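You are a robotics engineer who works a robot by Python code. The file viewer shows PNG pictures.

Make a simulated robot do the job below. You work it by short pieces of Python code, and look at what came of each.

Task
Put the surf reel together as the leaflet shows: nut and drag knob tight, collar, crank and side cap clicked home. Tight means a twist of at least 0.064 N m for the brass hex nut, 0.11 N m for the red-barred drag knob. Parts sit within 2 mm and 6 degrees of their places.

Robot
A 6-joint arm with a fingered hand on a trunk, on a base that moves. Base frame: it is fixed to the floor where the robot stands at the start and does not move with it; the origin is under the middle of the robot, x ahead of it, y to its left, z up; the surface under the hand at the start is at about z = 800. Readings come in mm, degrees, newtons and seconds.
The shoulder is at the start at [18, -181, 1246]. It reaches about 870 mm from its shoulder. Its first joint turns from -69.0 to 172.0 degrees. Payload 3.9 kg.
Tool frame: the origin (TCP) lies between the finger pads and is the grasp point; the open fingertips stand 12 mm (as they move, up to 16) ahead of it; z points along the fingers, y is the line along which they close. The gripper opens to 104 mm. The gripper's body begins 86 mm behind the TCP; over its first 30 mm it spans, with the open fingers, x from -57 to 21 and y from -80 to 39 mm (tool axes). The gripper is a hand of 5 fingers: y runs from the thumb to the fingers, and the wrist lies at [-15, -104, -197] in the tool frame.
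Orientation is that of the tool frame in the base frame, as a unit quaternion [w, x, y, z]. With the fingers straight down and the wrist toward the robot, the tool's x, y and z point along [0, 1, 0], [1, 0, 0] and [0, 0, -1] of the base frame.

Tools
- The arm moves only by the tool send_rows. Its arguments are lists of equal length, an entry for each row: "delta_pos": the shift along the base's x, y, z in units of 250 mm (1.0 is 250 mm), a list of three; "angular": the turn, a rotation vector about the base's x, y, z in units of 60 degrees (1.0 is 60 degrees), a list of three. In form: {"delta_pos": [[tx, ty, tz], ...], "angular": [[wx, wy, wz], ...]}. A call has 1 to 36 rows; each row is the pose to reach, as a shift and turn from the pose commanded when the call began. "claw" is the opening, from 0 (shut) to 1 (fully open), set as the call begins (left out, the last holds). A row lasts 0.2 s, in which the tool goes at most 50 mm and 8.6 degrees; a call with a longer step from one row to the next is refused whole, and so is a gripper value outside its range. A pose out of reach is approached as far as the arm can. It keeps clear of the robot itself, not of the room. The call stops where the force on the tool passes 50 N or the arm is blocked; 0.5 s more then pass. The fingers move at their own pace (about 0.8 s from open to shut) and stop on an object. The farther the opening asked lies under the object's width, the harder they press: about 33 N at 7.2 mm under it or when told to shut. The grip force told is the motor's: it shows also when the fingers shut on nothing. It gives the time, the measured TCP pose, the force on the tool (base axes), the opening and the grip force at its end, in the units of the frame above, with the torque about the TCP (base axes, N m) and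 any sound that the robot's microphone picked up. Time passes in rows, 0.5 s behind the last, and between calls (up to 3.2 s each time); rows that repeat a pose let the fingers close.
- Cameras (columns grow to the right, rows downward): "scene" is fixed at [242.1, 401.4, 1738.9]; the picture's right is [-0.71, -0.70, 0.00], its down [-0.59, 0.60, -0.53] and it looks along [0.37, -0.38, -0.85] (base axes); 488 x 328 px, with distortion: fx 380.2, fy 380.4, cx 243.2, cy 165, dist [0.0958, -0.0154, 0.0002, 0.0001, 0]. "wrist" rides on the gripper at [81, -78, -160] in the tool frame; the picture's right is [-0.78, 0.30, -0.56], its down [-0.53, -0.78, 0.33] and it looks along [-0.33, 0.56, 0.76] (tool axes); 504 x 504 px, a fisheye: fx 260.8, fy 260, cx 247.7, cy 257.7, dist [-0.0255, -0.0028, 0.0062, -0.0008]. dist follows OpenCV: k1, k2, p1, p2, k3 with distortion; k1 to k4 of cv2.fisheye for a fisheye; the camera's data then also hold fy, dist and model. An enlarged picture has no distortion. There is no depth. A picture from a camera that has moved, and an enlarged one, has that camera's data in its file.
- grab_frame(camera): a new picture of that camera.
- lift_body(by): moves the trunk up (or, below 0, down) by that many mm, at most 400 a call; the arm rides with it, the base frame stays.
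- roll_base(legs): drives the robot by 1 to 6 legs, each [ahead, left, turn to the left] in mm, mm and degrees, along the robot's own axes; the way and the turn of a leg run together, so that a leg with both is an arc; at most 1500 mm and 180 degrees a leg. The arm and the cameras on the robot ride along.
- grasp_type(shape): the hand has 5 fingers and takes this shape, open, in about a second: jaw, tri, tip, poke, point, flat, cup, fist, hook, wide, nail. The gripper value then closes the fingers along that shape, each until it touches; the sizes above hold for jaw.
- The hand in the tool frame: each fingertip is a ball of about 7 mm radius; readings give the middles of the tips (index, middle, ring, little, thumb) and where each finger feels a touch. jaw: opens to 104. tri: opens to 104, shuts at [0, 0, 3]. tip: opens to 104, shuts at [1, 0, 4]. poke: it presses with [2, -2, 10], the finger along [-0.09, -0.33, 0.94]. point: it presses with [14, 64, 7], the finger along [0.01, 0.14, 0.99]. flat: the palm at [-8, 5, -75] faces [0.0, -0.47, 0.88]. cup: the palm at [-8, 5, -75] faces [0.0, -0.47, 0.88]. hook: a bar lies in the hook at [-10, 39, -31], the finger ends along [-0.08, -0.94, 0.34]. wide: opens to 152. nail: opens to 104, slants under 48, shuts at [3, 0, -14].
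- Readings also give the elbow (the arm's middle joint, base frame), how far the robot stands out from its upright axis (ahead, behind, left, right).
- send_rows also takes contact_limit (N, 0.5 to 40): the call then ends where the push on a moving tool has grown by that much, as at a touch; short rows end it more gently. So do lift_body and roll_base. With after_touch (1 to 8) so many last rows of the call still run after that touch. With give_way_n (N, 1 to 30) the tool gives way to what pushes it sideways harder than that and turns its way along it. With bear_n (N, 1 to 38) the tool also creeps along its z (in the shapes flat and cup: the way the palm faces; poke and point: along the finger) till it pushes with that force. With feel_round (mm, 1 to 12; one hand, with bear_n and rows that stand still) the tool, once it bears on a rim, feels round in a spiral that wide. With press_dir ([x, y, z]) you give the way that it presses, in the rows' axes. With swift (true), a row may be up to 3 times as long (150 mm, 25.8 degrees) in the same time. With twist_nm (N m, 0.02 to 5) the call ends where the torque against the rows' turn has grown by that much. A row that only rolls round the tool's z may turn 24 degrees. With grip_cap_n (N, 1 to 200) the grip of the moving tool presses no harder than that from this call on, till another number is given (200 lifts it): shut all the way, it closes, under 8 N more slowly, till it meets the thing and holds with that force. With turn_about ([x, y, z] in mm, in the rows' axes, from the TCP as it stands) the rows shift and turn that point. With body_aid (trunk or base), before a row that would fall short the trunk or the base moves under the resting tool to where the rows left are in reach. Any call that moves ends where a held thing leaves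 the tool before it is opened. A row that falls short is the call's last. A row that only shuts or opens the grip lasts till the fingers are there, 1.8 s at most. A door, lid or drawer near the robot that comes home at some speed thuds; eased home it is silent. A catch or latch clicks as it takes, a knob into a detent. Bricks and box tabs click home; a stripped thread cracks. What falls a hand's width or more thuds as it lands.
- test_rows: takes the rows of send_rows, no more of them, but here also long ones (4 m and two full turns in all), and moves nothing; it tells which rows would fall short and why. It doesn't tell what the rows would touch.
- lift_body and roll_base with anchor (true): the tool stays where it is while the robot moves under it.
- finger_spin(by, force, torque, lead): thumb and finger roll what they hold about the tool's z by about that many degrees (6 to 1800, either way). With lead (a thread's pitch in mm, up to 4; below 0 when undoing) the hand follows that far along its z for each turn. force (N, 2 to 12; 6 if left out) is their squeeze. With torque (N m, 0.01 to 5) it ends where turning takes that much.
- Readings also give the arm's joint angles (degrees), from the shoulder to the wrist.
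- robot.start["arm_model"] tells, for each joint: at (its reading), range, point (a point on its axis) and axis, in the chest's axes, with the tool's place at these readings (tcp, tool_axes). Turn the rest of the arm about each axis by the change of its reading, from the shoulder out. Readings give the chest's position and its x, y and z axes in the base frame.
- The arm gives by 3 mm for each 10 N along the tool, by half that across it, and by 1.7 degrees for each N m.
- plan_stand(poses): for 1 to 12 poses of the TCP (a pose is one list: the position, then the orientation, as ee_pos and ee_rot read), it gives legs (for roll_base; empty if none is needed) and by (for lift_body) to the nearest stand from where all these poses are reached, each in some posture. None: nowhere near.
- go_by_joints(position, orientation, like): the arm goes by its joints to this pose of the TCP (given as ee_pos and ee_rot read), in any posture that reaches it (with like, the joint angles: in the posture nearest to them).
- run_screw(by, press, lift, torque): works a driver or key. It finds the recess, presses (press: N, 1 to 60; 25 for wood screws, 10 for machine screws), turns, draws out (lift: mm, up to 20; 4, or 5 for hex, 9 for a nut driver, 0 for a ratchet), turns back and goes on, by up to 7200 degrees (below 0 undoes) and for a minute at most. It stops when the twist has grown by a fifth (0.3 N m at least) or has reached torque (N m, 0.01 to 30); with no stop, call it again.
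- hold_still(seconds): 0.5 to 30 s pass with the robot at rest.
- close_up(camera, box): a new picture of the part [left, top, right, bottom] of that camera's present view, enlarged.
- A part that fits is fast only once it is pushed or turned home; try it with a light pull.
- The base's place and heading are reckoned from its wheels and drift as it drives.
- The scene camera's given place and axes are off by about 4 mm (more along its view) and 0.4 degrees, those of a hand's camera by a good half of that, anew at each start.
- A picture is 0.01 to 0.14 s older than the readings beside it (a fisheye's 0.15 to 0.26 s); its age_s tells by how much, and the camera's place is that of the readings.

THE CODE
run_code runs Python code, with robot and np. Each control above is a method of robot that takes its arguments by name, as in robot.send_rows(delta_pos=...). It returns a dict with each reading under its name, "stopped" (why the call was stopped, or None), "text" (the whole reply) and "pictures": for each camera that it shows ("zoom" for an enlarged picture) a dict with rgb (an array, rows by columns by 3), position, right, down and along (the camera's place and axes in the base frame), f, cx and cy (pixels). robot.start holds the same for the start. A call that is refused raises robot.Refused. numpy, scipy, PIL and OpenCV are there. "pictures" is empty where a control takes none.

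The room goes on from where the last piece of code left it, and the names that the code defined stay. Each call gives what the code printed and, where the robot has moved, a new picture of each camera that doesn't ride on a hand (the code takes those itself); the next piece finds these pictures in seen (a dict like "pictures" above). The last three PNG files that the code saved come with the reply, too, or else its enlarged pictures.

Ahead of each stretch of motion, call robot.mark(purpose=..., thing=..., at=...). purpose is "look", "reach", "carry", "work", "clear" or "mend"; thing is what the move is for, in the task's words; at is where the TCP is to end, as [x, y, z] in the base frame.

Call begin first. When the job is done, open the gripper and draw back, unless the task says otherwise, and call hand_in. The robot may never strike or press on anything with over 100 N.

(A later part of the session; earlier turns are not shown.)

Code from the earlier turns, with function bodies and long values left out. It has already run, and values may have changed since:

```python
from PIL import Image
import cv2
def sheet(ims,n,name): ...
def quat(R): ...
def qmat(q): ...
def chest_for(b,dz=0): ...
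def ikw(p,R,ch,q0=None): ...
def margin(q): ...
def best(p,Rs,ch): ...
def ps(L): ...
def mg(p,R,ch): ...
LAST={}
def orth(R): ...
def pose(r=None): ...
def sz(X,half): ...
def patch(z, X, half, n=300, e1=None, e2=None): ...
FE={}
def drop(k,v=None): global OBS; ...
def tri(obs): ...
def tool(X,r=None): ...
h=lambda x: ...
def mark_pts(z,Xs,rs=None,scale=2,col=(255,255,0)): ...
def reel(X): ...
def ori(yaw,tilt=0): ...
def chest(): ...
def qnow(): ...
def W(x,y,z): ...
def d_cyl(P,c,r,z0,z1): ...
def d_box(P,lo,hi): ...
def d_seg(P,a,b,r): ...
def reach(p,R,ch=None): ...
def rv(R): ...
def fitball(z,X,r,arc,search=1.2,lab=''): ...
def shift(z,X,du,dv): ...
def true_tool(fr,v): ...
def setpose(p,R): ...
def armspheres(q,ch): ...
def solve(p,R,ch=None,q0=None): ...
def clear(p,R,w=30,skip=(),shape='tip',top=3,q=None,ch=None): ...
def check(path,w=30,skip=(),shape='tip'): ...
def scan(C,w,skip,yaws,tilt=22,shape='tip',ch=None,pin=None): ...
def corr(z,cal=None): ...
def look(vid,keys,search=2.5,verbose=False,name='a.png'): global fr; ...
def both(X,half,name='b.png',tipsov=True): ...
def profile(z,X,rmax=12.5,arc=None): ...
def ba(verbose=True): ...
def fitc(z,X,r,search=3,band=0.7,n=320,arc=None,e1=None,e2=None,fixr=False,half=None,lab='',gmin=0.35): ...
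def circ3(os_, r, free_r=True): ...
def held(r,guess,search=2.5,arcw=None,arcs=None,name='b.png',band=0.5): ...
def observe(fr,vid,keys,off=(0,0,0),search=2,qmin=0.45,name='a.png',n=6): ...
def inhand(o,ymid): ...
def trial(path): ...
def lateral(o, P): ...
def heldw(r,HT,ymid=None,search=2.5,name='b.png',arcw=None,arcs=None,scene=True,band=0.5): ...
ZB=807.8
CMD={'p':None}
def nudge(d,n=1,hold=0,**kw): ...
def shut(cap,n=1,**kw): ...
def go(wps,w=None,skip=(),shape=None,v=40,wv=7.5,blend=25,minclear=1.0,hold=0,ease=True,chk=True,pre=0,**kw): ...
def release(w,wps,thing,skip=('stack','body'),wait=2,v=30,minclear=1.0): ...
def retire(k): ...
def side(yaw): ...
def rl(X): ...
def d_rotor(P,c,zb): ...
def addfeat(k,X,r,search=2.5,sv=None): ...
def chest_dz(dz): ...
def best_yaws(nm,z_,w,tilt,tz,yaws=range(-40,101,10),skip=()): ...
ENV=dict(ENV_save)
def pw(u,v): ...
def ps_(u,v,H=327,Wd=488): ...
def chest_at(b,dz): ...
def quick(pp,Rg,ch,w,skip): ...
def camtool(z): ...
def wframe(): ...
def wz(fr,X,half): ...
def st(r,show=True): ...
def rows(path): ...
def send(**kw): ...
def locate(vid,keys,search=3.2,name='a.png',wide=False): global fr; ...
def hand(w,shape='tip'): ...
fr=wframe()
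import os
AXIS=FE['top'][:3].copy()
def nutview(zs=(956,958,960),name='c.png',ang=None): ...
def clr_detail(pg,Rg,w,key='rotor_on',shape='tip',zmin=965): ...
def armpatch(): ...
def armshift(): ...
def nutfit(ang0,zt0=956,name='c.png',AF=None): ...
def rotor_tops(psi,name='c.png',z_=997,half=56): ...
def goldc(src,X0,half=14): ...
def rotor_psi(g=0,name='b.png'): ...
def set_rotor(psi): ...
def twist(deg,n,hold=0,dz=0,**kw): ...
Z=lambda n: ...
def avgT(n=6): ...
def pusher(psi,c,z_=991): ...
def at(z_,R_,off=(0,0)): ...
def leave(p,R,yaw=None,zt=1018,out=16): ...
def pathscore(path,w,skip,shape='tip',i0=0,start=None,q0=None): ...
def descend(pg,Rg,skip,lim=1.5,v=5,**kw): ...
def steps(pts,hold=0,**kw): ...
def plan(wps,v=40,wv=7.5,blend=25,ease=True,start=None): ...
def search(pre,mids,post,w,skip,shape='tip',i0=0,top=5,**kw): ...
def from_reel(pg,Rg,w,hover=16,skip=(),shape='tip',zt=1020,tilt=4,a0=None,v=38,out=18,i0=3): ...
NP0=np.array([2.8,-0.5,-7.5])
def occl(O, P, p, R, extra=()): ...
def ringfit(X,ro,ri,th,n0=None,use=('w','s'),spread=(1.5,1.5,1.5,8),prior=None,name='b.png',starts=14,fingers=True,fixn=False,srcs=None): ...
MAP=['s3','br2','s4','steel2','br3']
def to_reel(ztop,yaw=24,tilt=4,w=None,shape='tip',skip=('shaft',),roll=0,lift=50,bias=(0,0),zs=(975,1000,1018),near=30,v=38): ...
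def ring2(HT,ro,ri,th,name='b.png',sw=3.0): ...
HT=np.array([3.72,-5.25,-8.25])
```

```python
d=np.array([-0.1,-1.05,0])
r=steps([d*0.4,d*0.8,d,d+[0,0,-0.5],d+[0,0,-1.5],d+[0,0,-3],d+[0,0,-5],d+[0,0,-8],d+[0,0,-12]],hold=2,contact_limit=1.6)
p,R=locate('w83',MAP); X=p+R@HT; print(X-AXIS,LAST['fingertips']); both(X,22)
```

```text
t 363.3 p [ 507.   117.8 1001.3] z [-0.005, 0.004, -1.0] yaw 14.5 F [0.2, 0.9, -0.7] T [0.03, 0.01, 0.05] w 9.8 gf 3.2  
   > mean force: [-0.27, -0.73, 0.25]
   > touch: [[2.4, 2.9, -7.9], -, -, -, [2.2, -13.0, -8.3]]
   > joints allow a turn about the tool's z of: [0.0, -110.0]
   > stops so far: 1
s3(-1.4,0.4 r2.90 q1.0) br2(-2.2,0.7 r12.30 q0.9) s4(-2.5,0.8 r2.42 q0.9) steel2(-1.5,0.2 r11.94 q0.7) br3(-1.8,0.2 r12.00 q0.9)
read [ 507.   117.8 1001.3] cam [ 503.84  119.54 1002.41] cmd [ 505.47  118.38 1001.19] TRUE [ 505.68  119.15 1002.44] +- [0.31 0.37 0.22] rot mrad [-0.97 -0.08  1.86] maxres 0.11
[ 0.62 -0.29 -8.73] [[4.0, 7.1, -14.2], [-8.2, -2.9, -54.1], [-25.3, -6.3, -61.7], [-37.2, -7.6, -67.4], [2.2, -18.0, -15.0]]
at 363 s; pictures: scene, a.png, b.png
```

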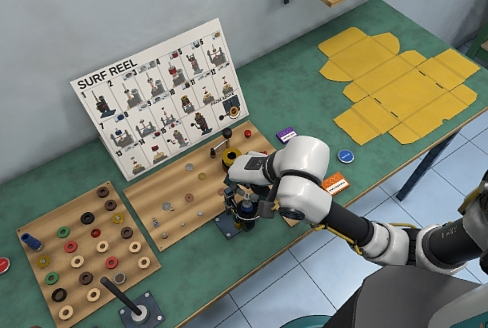

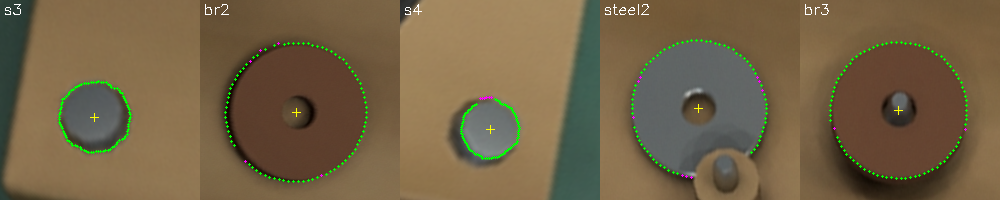

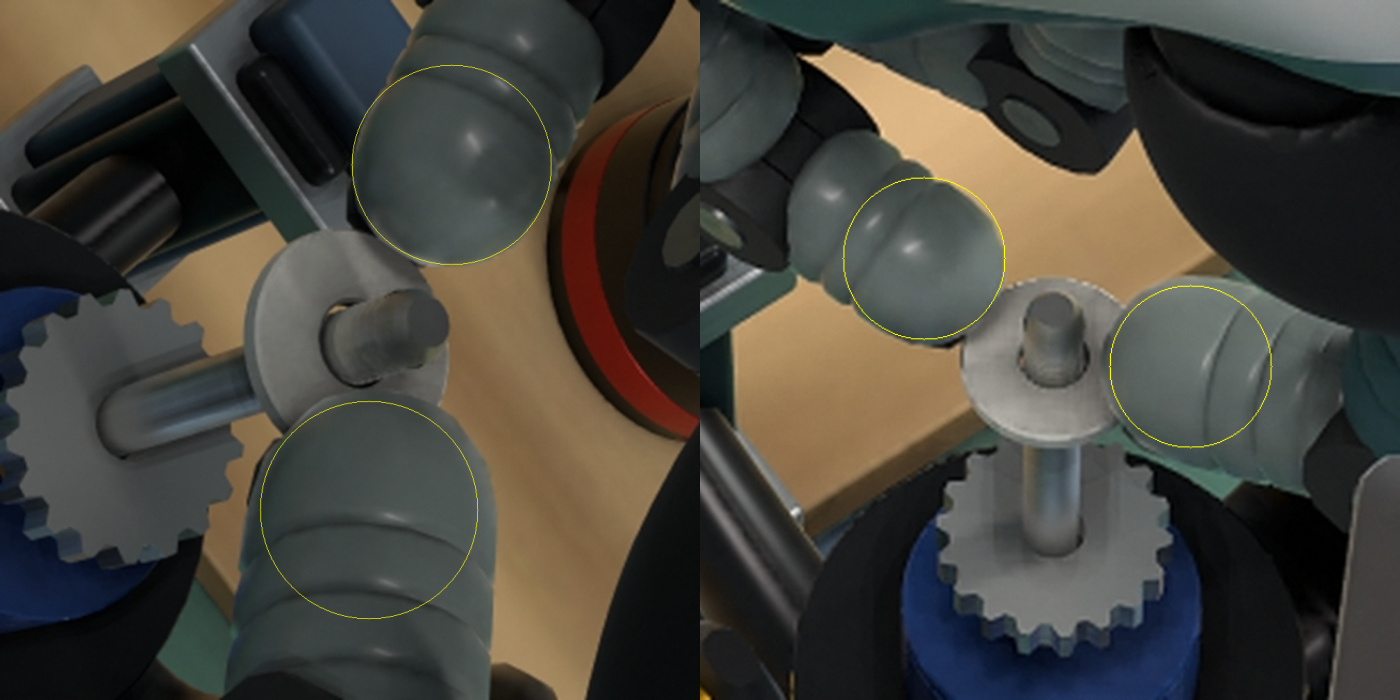

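```python
p,R=pose()
for dz in (-12,-16,-20,-24): print(dz,round(X[2]+dz,1),clear(p+[0,0,dz],R,20,('shaft',),'nail',2),clear(p+[0,0,dz],R,20,(),'nail',1))
Xb=FE['bluebear'][:3]; sheet([patch(wz(fr,Xb,45),Xb,36,600),patch(sz(Xb,45),Xb,36,600)],2,'b.png')
for yaw in range(-30,101,10):
    Rg=ori(yaw,0); pg=np.r_[FE['bluebear'][:2],ZB]-Rg@NP0; q,e=solve(pg,Rg)
    print(yaw,round(margin(q).min()),e<1,clear(pg,Rg,25,('board','bluebear'),'nail',3))
```

```text
-12 998.7 [(13.6, 'rotor_on', 'thumb'), (20.2, 'gear_on', 'thumb')] [(0.5, 'shaft', 'thumb')]
-16 994.7 [(9.8, 'rotor_on', 'thumb'), (16.2, 'gear_on', 'thumb')] [(0.5, 'shaft', 'thumb')]
-20 990.7 [(6.0, 'rotor_on', 'thumb'), (12.3, 'gear_on', 'thumb')] [(0.5, 'shaft', 'thumb')]
-24 986.7 [(2.4, 'rotor_on', 'thumb'), (8.3, 'gear_on', 'thumb')] [(0.5, 'shaft', 'thumb')]
-30 12 True [(42.5, 'rod', 'wristj'), (45.5, 'br3', 'curl3'), (65.9, 'rotor_on', 'forearm')]
-20 17 True [(46.2, 'br3', 'curl3'), (51.5, 'rod', 'wristj'), (55.4, 'rotor_on', 'forearm')]
-10 18 True [(47.8, 'rotor_on', 'forearm'), (49.4, 'br3', 'curl3'), (62.7, 'rod', 'wristj')]
0 19 True [(40.3, 'rotor_on', 'forearm'), (53.2, 'br3', 'curl3'), (73.9, 'rod', 'wristj')]
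10 20 True [(31.4, 'rotor_on', 'forearm'), (53.9, 'br3', 'curl3'), (64.6, 'gear_on', 'forearm')]
20 22 True [(21.0, 'rotor_on', 'forearm'), (54.0, 'shaft', 'forearm'), (54.1, 'gear_on', 'forearm')]
30 23 True [(12.4, 'rotor_on', 'forearm'), (39.3, 'shaft', 'forearm'), (44.5, 'gear_on', 'forearm')]
40 25 True [(7.2, 'rotor_on', 'forearm'), (25.1, 'shaft', 'forearm'), (37.4, 'gear_on', 'forearm')]
50 27 True [(7.3, 'rotor_on', 'forearm'), (11.9, 'shaft', 'forearm'), (35.0, 'gear_on', 'forearm')]
60 29 True [(6.9, 'shaft', 'forearm'), (17.8, 'rotor_on', 'forearm'), (40.1, 'gear_on', 'forearm')]
70 16 False [(31.0, 'shaft', 'forearm'), (46.8, 'rotor_on', 'forearm'), (48.2, 'br3', 'thumb')]
80 30 False [(13.9, 'shaft', 'forearm'), (33.4, 'rotor_on', 'forearm'), (46.0, 'br3', 'thumb')]
90 6 False [(46.0, 'br3', 'thumb'), (55.0, 'post', 'cam'), (56.8, 'shaft', 'forearm')]
100 31 False [(22.7, 'shaft', 'forearm'), (42.3, 'rotor_on', 'forearm'), (48.0, 'br3', 'thumb')]
at 363 s; pictures: b.png
```

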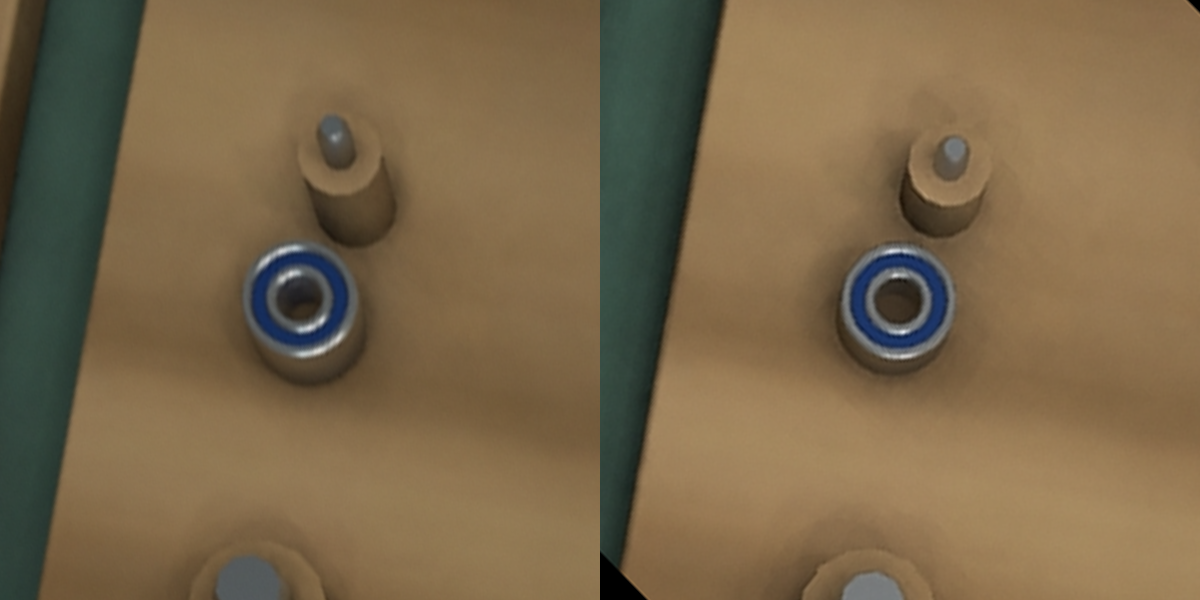

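```python
vs=[]
vs+=addfeat('pedb',(697,263.5,815.8),5.0,search=3)
vs+=addfeat('peds',(690,212,815.8),5.5,search=5)
vs+=addfeat('bluebear',FE['bluebear'][:3],5.8,search=2)
sheet(vs,6,'b.png')
Xb=FE['steel2'][:3]; sheet([patch(wz(fr,Xb,45),Xb,36,600),patch(sz(Xb,45),Xb,36,600)],2,'c.png')
```

```text
pedb [694.51 264.28 817.54] gap 1.66 r 4.91 4.97 q 0.74 0.59 on plane [697.68 263.93 815.8 ] [693.87 265.09 815.8 ]
peds [688.3  211.73 815.7 ] gap 0.04 r 5.64 5.61 q 0.93 0.9 on plane [688.27 211.7  815.8 ] [688.22 211.78 815.8 ]
bluebear [683.16 269.56 812.01] gap 0.02 r 5.95 5.84 q 0.8 0.99 on plane [682.99 269.52 812.2 ] [683.08 269.58 812.2 ]
at 363 s; pictures: b.png, c.png
```

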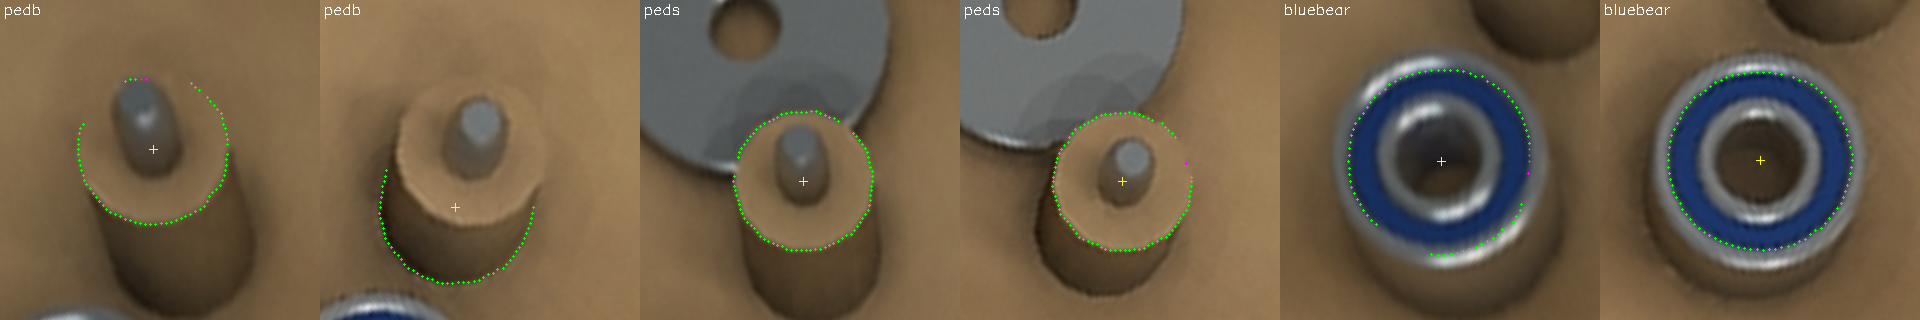

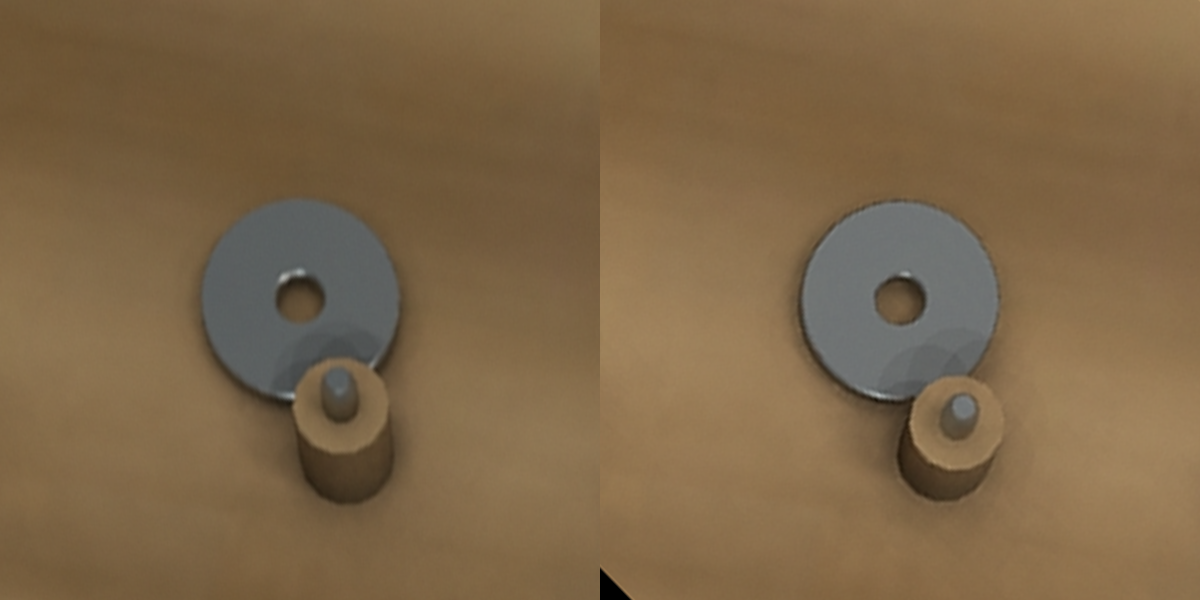

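```python
FE['pedb']=np.array([697.5,263.9,815.8,5.0]); FE['bluebear']=np.array([683.1,269.57,812.05,5.85])
def ped(c,r_): 
    c=np.array(c[:2]); return lambda P:np.minimum(d_cyl(P,c,r_,ZB,815.8),d_cyl(P,c,2.2,ZB,820.5))
ENV['pedb']=ped(FE['pedb'],5.0); ENV['peds']=ped(FE['peds'],5.6); ENV['pedr']=ped((643.3,273.7),8.5)
def nscan(k,w,yaws,ch=None,z_=ZB,show=2,extra=()):
    for yaw in yaws:
        Rg=ori(yaw,0); pg=np.r_[FE[k][:2],z_]-Rg@NP0; q,e=solve(pg,Rg,ch,q0=np.array([20,10,70,20,-60,0.]))
        print('  ',k,yaw,round(margin(q).min()) if e<1 else 'X',clear(pg,Rg,w,('board',k)+tuple(extra),'nail',show,q,ch))
nscan('bluebear',24,range(20,71,5),show=3)
nscan('bluebear',24,range(-90,-40,10),show=3)
```

```text
bluebear 20 22 [(0.3, 'pedb', 'fing0'), (2.1, 'pedr', 'thumb'), (20.9, 'rotor_on', 'forearm')]
   bluebear 25 22 [(1.6, 'pedb', 'fing0'), (5.0, 'pedr', 'thumb'), (16.2, 'rotor_on', 'forearm')]
   bluebear 30 23 [(2.9, 'pedb', 'fing0'), (7.9, 'pedr', 'thumb'), (12.4, 'rotor_on', 'forearm')]
   bluebear 35 24 [(4.3, 'pedb', 'fing0'), (9.5, 'rotor_on', 'forearm'), (10.6, 'pedr', 'thumb')]
   bluebear 40 25 [(5.5, 'pedb', 'fing0'), (7.2, 'rotor_on', 'forearm'), (13.0, 'pedr', 'thumb')]
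   bluebear 45 26 [(5.8, 'rotor_on', 'forearm'), (6.8, 'pedb', 'fing0'), (15.3, 'pedr', 'thumb')]
   bluebear 50 27 [(7.1, 'pedb', 'curl1'), (7.3, 'rotor_on', 'forearm'), (11.9, 'shaft', 'forearm')]
   bluebear 55 28 [(7.2, 'pedb', 'curl1'), (7.6, 'shaft', 'forearm'), (11.0, 'rotor_on', 'forearm')]
   bluebear 60 29 [(6.9, 'shaft', 'forearm'), (7.3, 'pedb', 'curl1'), (17.5, 'peds', 'thumb')]
   bluebear 65 28 [(7.5, 'pedb', 'curl1'), (12.4, 'shaft', 'forearm'), (14.0, 'peds', 'thumb')]
   bluebear 70 X [(7.8, 'pedb', 'curl1'), (10.7, 'peds', 'thumb'), (24.2, 'pedr', 'thumb')]
   bluebear -90 X [(8.0, 'pedb', 'fing0'), (10.6, 'peds', 'fing0'), (14.3, 'pedr', 'curl2')]
   bluebear -80 X [(5.5, 'pedb', 'fing0'), (10.7, 'peds', 'fing0'), (14.8, 'pedr', 'curl2')]
   bluebear -70 X [(2.9, 'pedb', 'fing0'), (13.4, 'peds', 'fing0'), (15.9, 'pedr', 'curl2')]
   bluebear -60 X [(0.2, 'pedb', 'fing0'), (13.9, 'pedr', 'thumb'), (17.8, 'peds', 'fing0')]
   bluebear -50 X [(-2.5, 'pedb', 'fing0'), (9.2, 'pedr', 'thumb'), (18.2, 'peds', 'curl2')]
at 363 s; pictures: none, as the robot has not moved
```

```python
r=steps([[-0.3,0.1,-z_] for z_ in (3,8,13,18,22)],contact_limit=2.5)
assert not r['stopped']
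p,R=pose(); setpose(np.r_[0.5*(p[:2]+CMD['p'][:2]),p[2]],R)
def nail_from_reel(k,yaw,w,z_=ZB,hover=22,zt=1018,v=38,skip=(),i0=3):
    p,R=pose(); Rg=ori(yaw,0); pg=np.r_[FE[k][:2],z_]-Rg@NP0; y0=np.degrees(np.arctan2(R[1,1],R[0,1]))
    pre=[(np.r_[p[:2],zt],None,10)]; az0=np.degrees(np.arctan2(*(pg-p)[1::-1])); mids=[]; D=np.linalg.norm((pg-p)[:2])
    for az in ((az0,az0+25,az0+50) if az0<-45 else (az0,)):
     u=np.array([np.cos(np.radians(az)),np.sin(np.radians(az))])
     for d1 in (70,100):
      for z1 in (zt-45,zt-25,zt-5):
        for yw in (y0-12,y0,(y0+yaw)/2,yaw):
            mids.append([(np.r_[p[:2]+u*d1,z1],ori(yw,0),35)])
    post=[(pg+[0,0,hover+50],Rg,35),(pg+[0,0,hover],Rg)]
    m=search(pre,mids,post,w,(k,'board')+tuple(skip),'nail',i0=i0,top=2,v=v)
    return pre+m+post,pg,Rg
wps,pg,Rg=nail_from_reel('bluebear',31,24)
robot.mark(purpose='reach',thing='blue bearing',at=pg.round().tolist())
r=go(wps,w=24,pre=2,hold=3,shape='nail',skip=('bluebear',),grip_cap_n=20,v=38,minclear=0)
p,R=locate('w84',['s3','bluebear','peds','steel2']); print('off',p-pg,LAST['fingertips']); both(FE['bluebear'][:3],36)
Xc=np.r_[AXIS[:2],979]; im=patch(sz(Xc,26),Xc,20,600).copy(); cv2.circle(im,(300,300),int(8*15),(0,255,0),1); Image.fromarray(im).save('c.png')
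```

```text
t 364.8 p [505.2 119.3 979.1] z [-0.005, 0.004, -1.0] yaw 14.5 F [2.9, -1.3, 0.7] T [0.01, 0.05, 0.0] w 9.8 gf 4.8  
   > touch: [[1.6, 1.9, -7.9], -, -, -, [2.2, -11.3, -7.9]]
   > joints allow a turn about the tool's z of: [0.0, -110.0]
   > stops so far: 1
223 {'n': 14, 'dq': 11, 'tot': 117, 'err': np.float64(0.1), 'mm': np.float64(10.1), 'cl': (8.5, 'shaft', 'thumb', 3)} [([582.0, 183.0, 1013.0], 15)]
224 {'n': 14, 'dq': 11, 'tot': 126, 'err': np.float64(0.1), 'mm': np.float64(10.1), 'cl': (9.5, 'shaft', 'thumb', 3)} [([582.0, 183.0, 1013.0], 3)]
rows 19 clear [(2.1, 'rotor_on', 'thumb', 0), (2.5, 'shaft', 'curl1', 0), (9.3, 'gear_on', 'thumb', 0), (13.4, 'pedb', 'fing0', 15)] jmargin 10.1 ikerr 0.1 dq 11
t 370.0 p [685.7 267.3 822.8] z [0.007, 0.001, -1.0] yaw 31.2 F [-0.7, 0.0, 0.9] T [-0.01, -0.04, -0.01] w 25.4 gf 0.1  
   > mean force: [-0.05, 0.21, -0.18]
   > joints allow a turn about the tool's z of: [70.0, -40.0]
   > stops so far: 1
   err [ 0.73 -0.13  0.5 ] [ 0.03 -0.41  0.18]
s3(-0.7,-0.6 r2.46 q0.8) bluebear(-0.6,-0.6 r5.79 q1.0) peds(-2.2,1.9 r5.82 q0.2 REJ) steel2(-3.2,3.2 r12.25 q0.0 REJ)
read [685.7 267.3 822.8] cam [685.44 268.55 822.34] cmd [684.96 267.02 822.39] TRUE [686.14 269.12 822.19] +- [0.2  0.11 0.44] rot mrad [ 0.08  0.03 -0.07] maxres 0.05
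off [ 1.17  1.69 21.89] [[2.5, 18.8, -14.1], [-8.5, -3.5, -47.0], [-25.0, -7.0, -55.4], [-36.8, -7.4, -61.3], [2.0, -20.7, -15.3]]
at 370 s; pictures: scene, a.png, b.png, c.png
```

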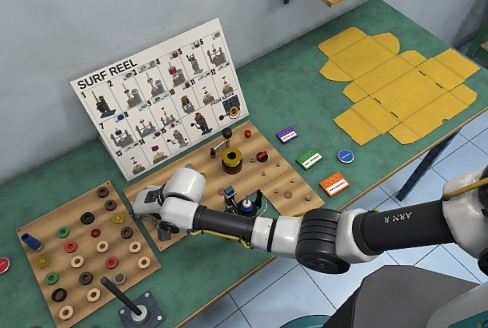

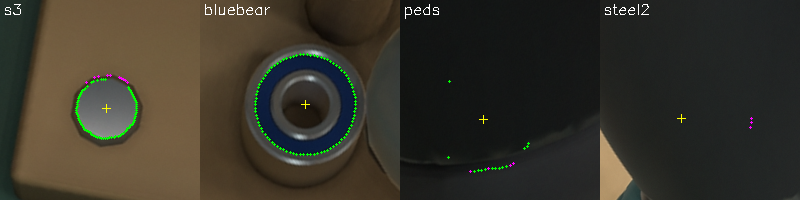

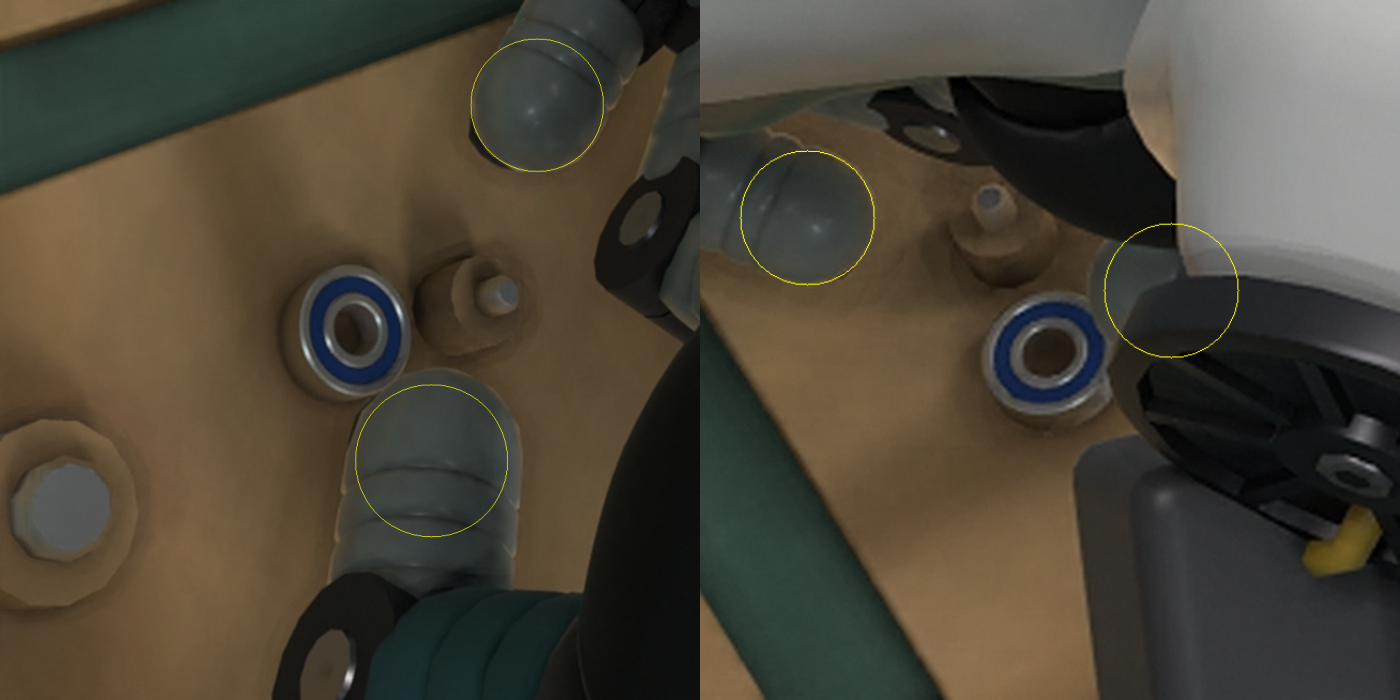

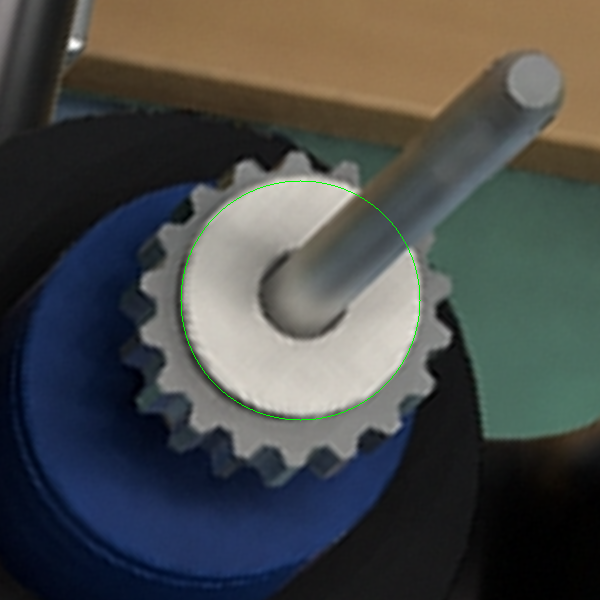

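```python
p,R=pose()
r=go([(np.r_[pg[:2]+0.2*(p-pg)[:2],p[2]-5],Rg,4),(np.r_[pg[:2]+0.2*(p-pg)[:2],pg[2]+3.5],Rg)],v=5,ease=False,skip=('board','bluebear'),hold=3,shape='nail',contact_limit=2)
p,R=locate('w85',['s3','bluebear']); print('off',p-pg,'in hand',R.T@(FE['bluebear'][:3]-p),LAST['fingertips']); both(FE['bluebear'][:3],30)
```

```text
rows 7 clear [(4.2, 'pedb', 'fing0', 3), (9.3, 'pedr', 'thumb', 3), (12.6, 'rotor_on', 'forearm', 3), (29.4, 'peds', 'curl3', 3)] jmargin 23.4 ikerr 0.2 dq 4
t 371.6 p [682.7 265.2 805.2] z [0.007, 0.001, -1.0] yaw 31.2 F [-0.6, -0.5, -0.4] T [-0.02, -0.03, 0.01] w 25.4 gf 0.1  
   > mean force: [0.18, -0.06, -0.13]
   > joints allow a turn about the tool's z of: [60.0, -40.0]
   > stops so far: 1
   err [-2.5  -2.57  1.4 ] [ 0.03 -0.41  0.18]
s3(0.9,-0.9 r2.46 q0.9) bluebear(1.3,-1.2 r5.82 q0.9)
read [682.7 265.2 805.2] cam [683.46 266.24 803.5 ] cmd [684.02 265.66 804.01] TRUE [682.74 267.21 802.86] +- [0.22 0.11 0.44] rot mrad [-0.02  0.06  0.03] maxres 0.09
off [-2.24 -0.22  2.56] in hand [ 1.81  1.57 -9.19] [[2.5, 18.8, -14.1], [-8.5, -3.5, -47.0], [-25.0, -7.0, -55.4], [-36.8, -7.4, -61.3], [2.0, -20.7, -15.3]]
at 372 s; pictures: scene, a.png, b.png
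```

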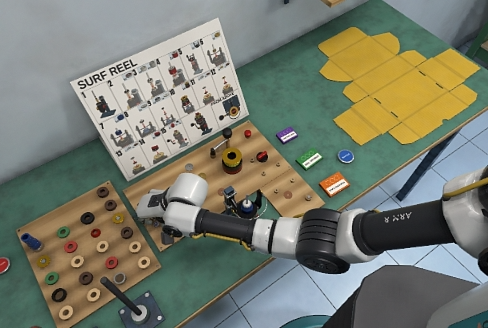

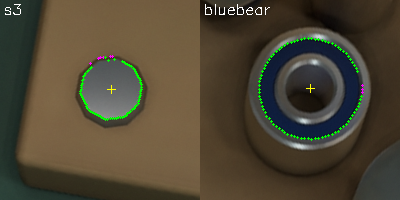

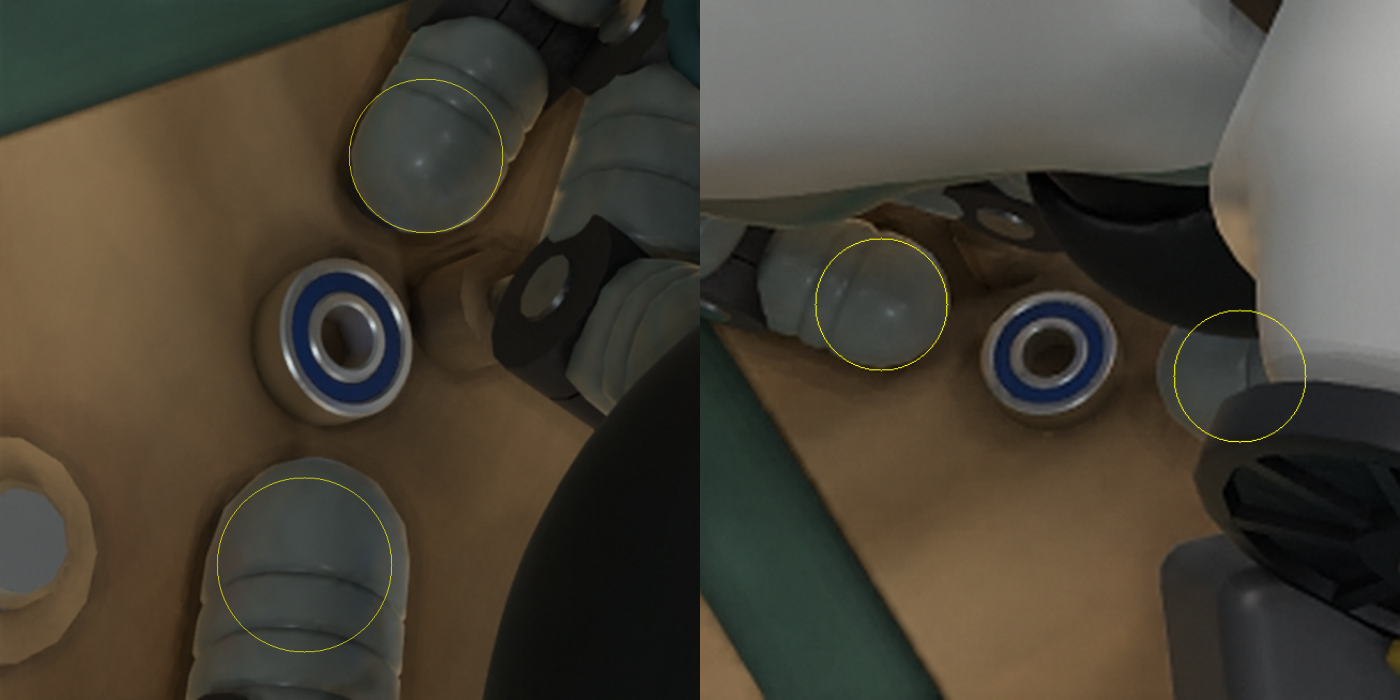

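```python
p,R=pose(); d=R@np.array([-0.9,1.4,0]); d[2]=0
r=steps([d*0.6,d,d,d],bear_n=2,press_dir=[0,0,-1])
r=shut(5,n=5,bear_n=2,press_dir=[0,0,-1])
B0_=FE['bluebear'].copy()
p,R=locate('w86',['s3']); both(B0_[:3],24)
```

```text
t 372.8 p [684.9 265.4 800.3] z [0.008, 0.002, -1.0] yaw 31.1 F [1.2, 0.5, 2.7] T [-0.01, -0.02, -0.03] w 25.9 gf 0.0  
   > mean force: [0.33, 0.19, 0.93]
   > touch: [[6.8, 14.9, -6.3], -, -, -, -]
   > joints allow a turn about the tool's z of: [60.0, -40.0]
   > stops so far: 1
t 374.3 p [684.  266.2 800.7] z [0.007, 0.001, -1.0] yaw 31.1 F [0.1, -1.1, 1.1] T [0.04, 0.04, 0.0] w 10.1 gf 4.7  
   > mean force: [0.46, 0.11, 2.37]
   > touch: [[6.2, 7.0, -10.0], -, -, -, [3.1, -7.5, -11.3]]
   > joints allow a turn about the tool's z of: [60.0, -40.0]
   > stops so far: 1
tips [4.6, 11.2, -13.7] [2.9, -13.1, -15.2]
s3(-0.1,-1.2 r2.47 q0.9)
read [684.  266.2 800.7] cam [683.82 266.11 801.39] cmd [684.  266.2 800.7] TRUE [684.04 267.32 801.11] +- [0.27 0.16 0.76] rot mrad [-0.02  0.02 -0.27] maxres 0.03
at 374 s; pictures: scene, a.png, b.png
```

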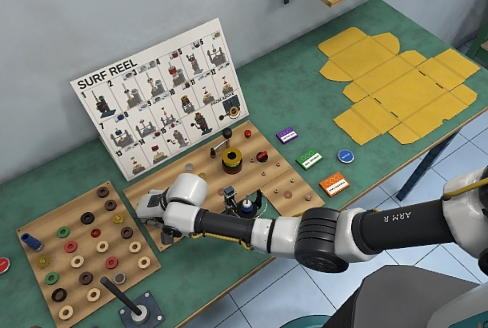

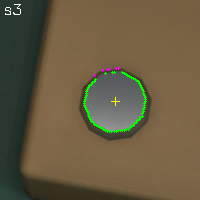

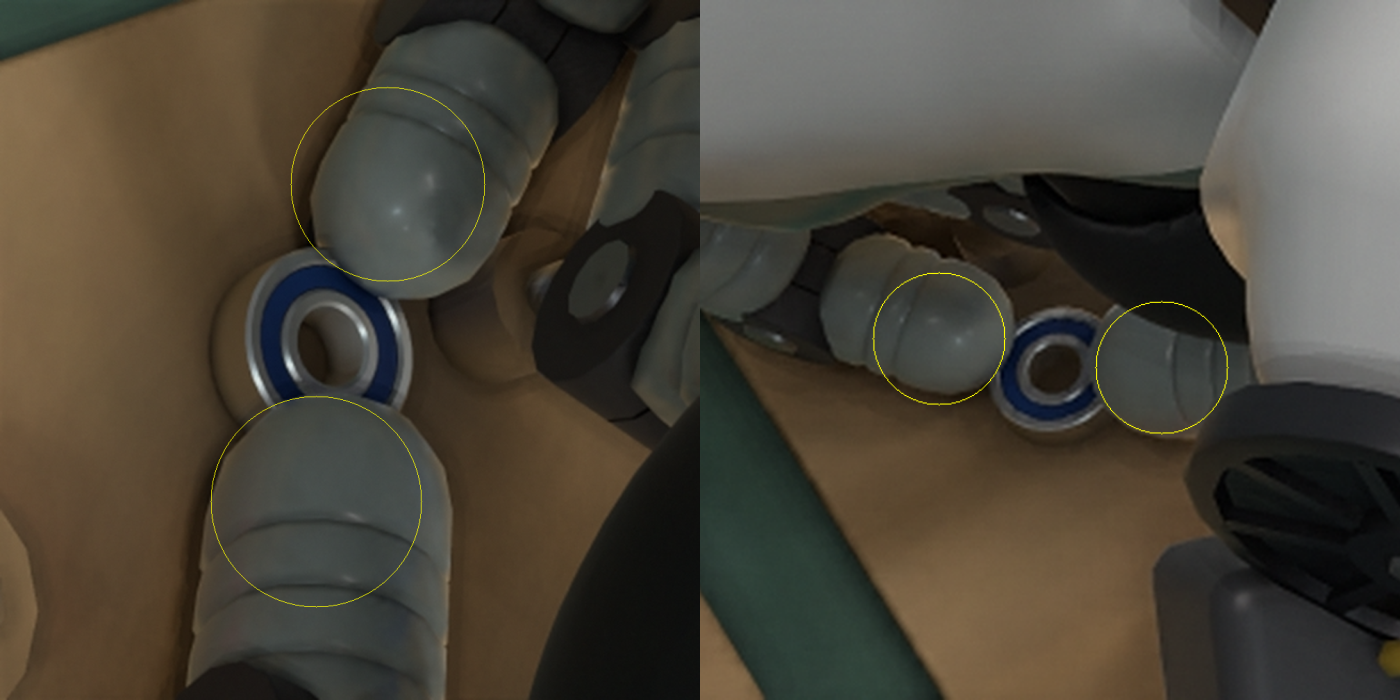

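```python
robot.mark(purpose='carry',thing='blue bearing',at=np.r_[AXIS[:2],1018].round().tolist())
r=steps([[0,0,4],[0,0,12],[0,0,20]],hold=2); retire('bluebear'); FE.pop('bluebear')
p,R=locate('w87',['s3']); print(LAST['fingertips'])
H,off,nn=ring2([3.8,-1.5,-11.3],6.95,2.85,4.2)
```

```text
t 375.4 p [685.6 265.9 820.2] z [0.007, 0.001, -1.0] yaw 31.2 F [-0.1, 0.1, -0.3] T [-0.04, 0.01, 0.02] w 7.8 gf 4.4  
   > mean force: [0.31, -0.5, -0.23]
   > touch: [[4.3, 4.7, -7.8], -, -, -, [2.8, -8.0, -9.1]]
   > joints allow a turn about the tool's z of: [70.0, -40.0]
   > stops so far: 1
s3(0.0,-0.8 r2.47 q0.9)
read [685.6 265.9 820.2] cam [684.59 267.13 820.5 ] cmd [684.  266.2 820.7] TRUE [684.65 267.88 820.25] +- [0.25 0.17 0.76] rot mrad [ 0.04 -0.   -0.22] maxres 0.03
[[3.9, 10.2, -14.7], [-8.9, -2.1, -57.2], [-24.9, -4.7, -63.6], [-36.9, -5.4, -68.7], [2.0, -13.3, -14.5]]
ring [679.3  271.68 831.44] OFF [ 180.24  150.02 -188.01] tilt base [ 9.5 -5. ] in hand [  6.01  -2.55 -11.2 ] tilt tool [-9.3  5.7] score 52.6
ring [678.53 270.85 831.44] OFF [ 179.46  149.19 -188.02] tilt base [ 9.5 -5.7] in hand [  5.7   -3.65 -11.21] tilt tool [-9.9  5.4] score 48.8
MEAN OFF [ 179.85  149.61 -188.02]
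at 375 s; pictures: scene, a.png, b.png
```

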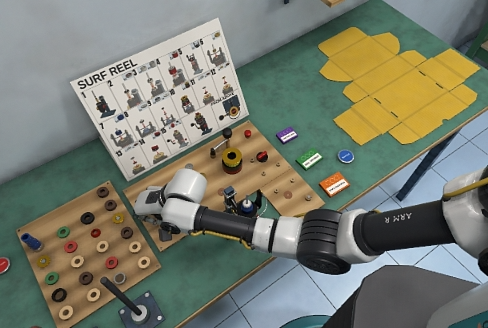

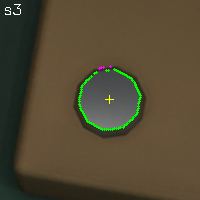

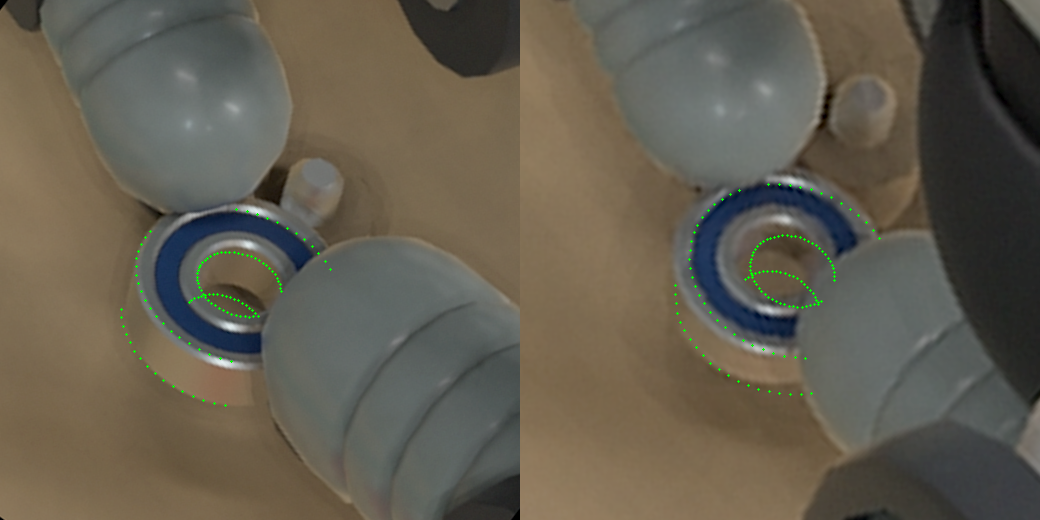

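```python
H,off,nn=ring2([5.3,-1.8,-11.3],5.82,4.05,0.0,sw=0.5)
Cw,nw=ringfit(pose()[0]+pose()[1]@H,5.82,4.05,0.0,name='c.png')
```

```text
ring [680.24 271.42 830.44] OFF [ 181.17  149.76 -189.02] tilt base [2.1 0.1] in hand [  5.31  -1.89 -10.2 ] tilt tool [-1.   2.1] score 112.8
ring [679.81 271.67 830.43] OFF [ 180.74  150.01 -189.03] tilt base [2.6 0.1] in hand [  5.74  -2.13 -10.19] tilt tool [-1.3  2.5] score 99.1
MEAN OFF [ 180.95  149.89 -189.02]
ring [678.79 271.8  832.5 ] OFF [ 179.73  150.14 -186.95] tilt base [3.3 0.3] in hand [  6.38  -2.92 -12.27] tilt tool [-1.5  3.2] score 205.0
at 375 s; pictures: b.png, c.png
```

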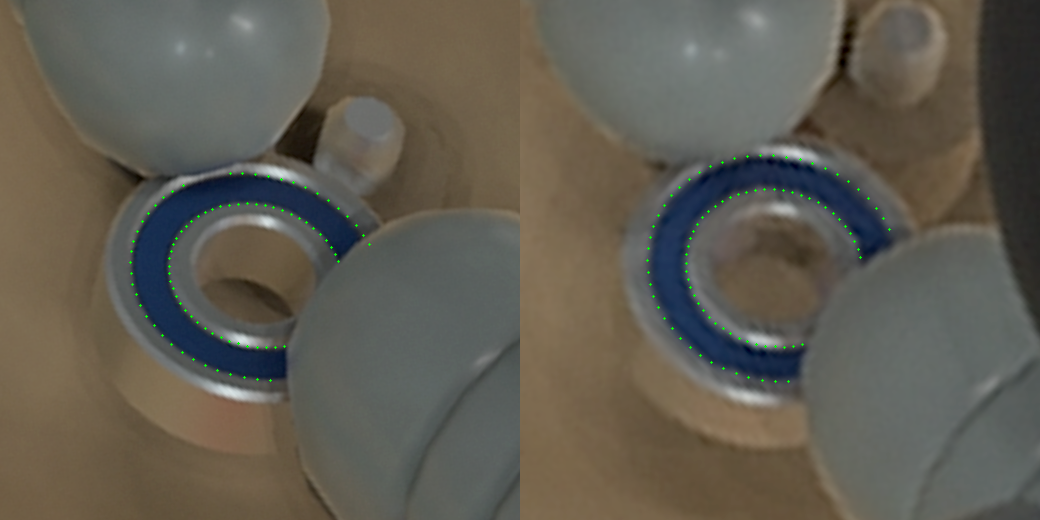

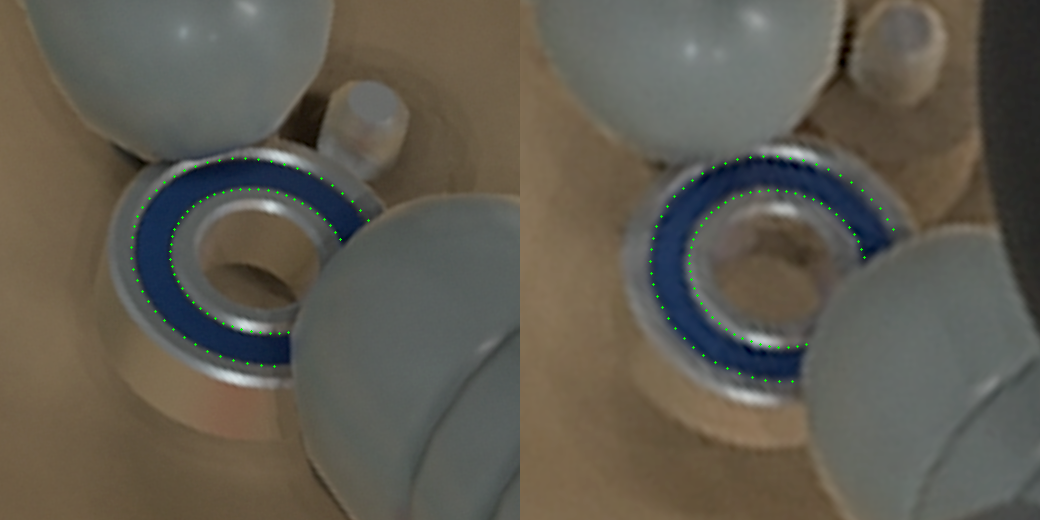

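```python
HT=np.array([5.5,-2.0,-10.7]); MAP=['s3','br2','s4','steel2','br3','peds']
ENV['gear_on']=lambda P:d_cyl(P,AXIS,10.6,973,979.5)
wps=to_reel(1028.5,yaw=17,tilt=0,shape='nail',skip=(),zs=(985,1000,1015))
r=go(wps,hold=6,shape='nail',v=38)
p,R=locate('w88',MAP); print(LAST['fingertips'])
H,off,nn=ring2(HT,5.82,4.05,0.0,sw=0.7)
```

```text
280 {'n': 12, 'dq': 12, 'tot': 107, 'err': np.float64(0.2), 'mm': np.float64(8.1), 'cl': (6.1, 'shaft', 'thumb', 10)} [([576.0, 178.0, 1015.0], 24), ([526.0, 136.0, 1021.0], 17)]
281 {'n': 12, 'dq': 12, 'tot': 108, 'err': np.float64(0.1), 'mm': np.float64(8.1), 'cl': (6.1, 'shaft', 'thumb', 10)} [([576.0, 178.0, 1015.0], 17), ([526.0, 136.0, 1021.0], 17)]
held height by distance [(137, 982), (111, 1009), (78, 1026), (46, 1030), (23, 1031), (7, 1029), (0, 1028)]
rows 18 clear [(6.1, 'shaft', 'thumb', 10), (15.0, 'pedb', 'fing0', 0), (19.6, 'rotor_on', 'forearm', 0), (25.0, 'pedr', 'thumb', 0)] jmargin 8.1 ikerr 0.2 dq 12
t 379.9 p [ 505.1  114.4 1019.5] z [-0.005, -0.004, -1.0] yaw 17.0 F [-0.2, 0.1, -0.2] T [0.0, 0.0, 0.01] w 7.7 gf 5.2  
   > mean force: [0.12, 0.21, -0.06]
   > touch: [[3.5, 4.9, -8.1], -, -, -, [3.6, -8.0, -7.6]]
   > joints allow a turn about the tool's z of: [10.0, -110.0]
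   > stops so far: 1
   err [ 2.51 -2.58  1.7 ] [-0.21  0.3  -0.01]
s3(0.6,-0.7 r2.89 q1.0) br2(-0.4,-1.2 r12.37 q0.9) s4(-0.4,-1.7 r2.48 q0.9) steel2(0.8,-1.1 r11.97 q0.7) br3(0.5,-1.1 r12.06 q0.9) peds(0.7,-1.0 r5.66 q0.9)
read [ 505.1  114.4 1019.5] cam [ 503.45  114.57 1020.07] cmd [ 501.94  115.3  1018.25] TRUE [ 503.9   115.23 1019.22] +- [0.33 0.37 0.23] rot mrad [0.54 0.86 1.99] maxres 0.07
[[3.9, 10.2, -14.7], [-8.9, -2.1, -57.2], [-24.9, -4.7, -63.6], [-36.9, -5.4, -68.7], [2.0, -13.3, -14.5]]
ring [ 500.42  119.84 1029.36] OFF [ 1.35 -1.82  9.91] tilt base [2.6 0.1] in hand [  5.41  -2.02 -10.14] tilt tool [-0.8  2.2] score 115.5
ring [ 500.34  120.23 1029.36] OFF [ 1.27 -1.43  9.9 ] tilt base [ 2.8 -0. ] in hand [  5.81  -1.97 -10.14] tilt tool [-1.   2.4] score 105.8
MEAN OFF [ 1.31 -1.62  9.9 ]
at 380 s; pictures: scene, a.png, b.png
```

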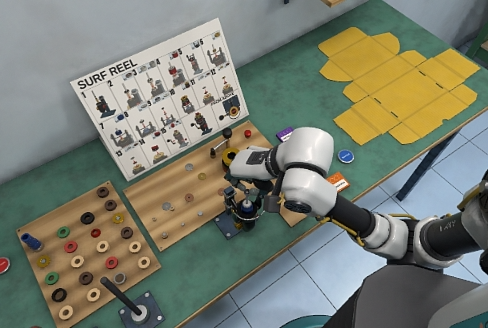

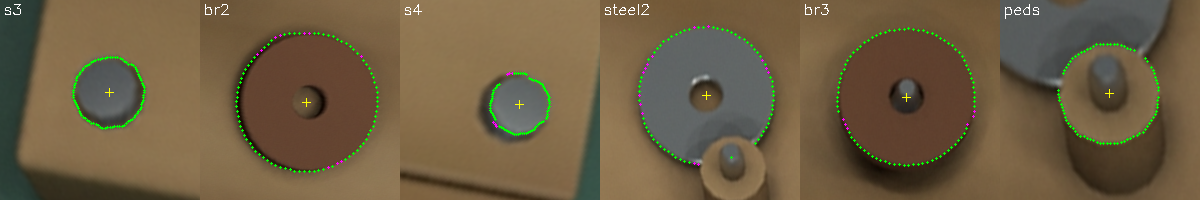

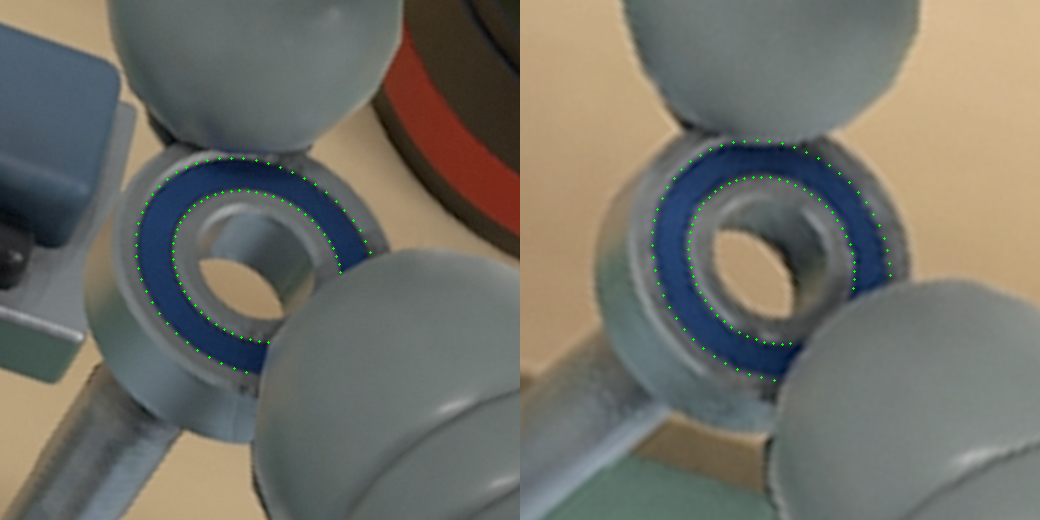

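```python
HT=np.array([5.5,-2.05,-10.4]); d=np.array([-1.0,1.35,-4.0])
r=steps([d*0.3,d*0.7,d],hold=5)
p,R=locate('w89',MAP); H,off,nn=ring2(HT,5.82,4.05,0.0,sw=2)
```

```text
t 381.6 p [ 502.2  115.7 1014.8] z [-0.005, -0.004, -1.0] yaw 17.0 F [0.6, 0.0, 0.6] T [-0.02, -0.02, -0.01] w 7.7 gf 4.7  
   > mean force: [0.34, 0.51, 0.29]
   > touch: [[3.4, 4.9, -8.0], -, -, -, [3.8, -7.6, -7.6]]
   > joints allow a turn about the tool's z of: [10.0, -110.0]
   > stops so far: 1
s3(-0.0,-0.2 r2.90 q1.0) br2(-0.5,-0.2 r12.33 q0.9) s4(-0.7,-0.1 r2.44 q0.9) steel2(-0.1,-0.4 r11.97 q0.7) br3(-0.2,-0.4 r12.02 q0.9) peds(-0.1,-0.4 r5.63 q0.9)
read [ 502.2  115.7 1014.8] cam [ 501.44  116.02 1014.41] cmd [ 500.94  116.65 1014.25] TRUE [ 501.82  116.28 1014.41] +- [0.31 0.36 0.22] rot mrad [-0.45  0.31  1.15] maxres 0.08
ring [ 498.41  120.77 1024.5 ] OFF [-0.66 -0.89  5.04] tilt base [ 2.8 -2.4] in hand [  5.28  -1.98 -10.09] tilt tool [-3.2  1.7] score 113.6
ring [ 498.3   121.46 1024.49] OFF [-0.77 -0.2   5.04] tilt base [ 3.  -2.3] in hand [  5.98  -1.88 -10.08] tilt tool [-3.2  1.9] score 107.9
MEAN OFF [-0.71 -0.54  5.04]
at 382 s; pictures: scene, a.png, b.png
```

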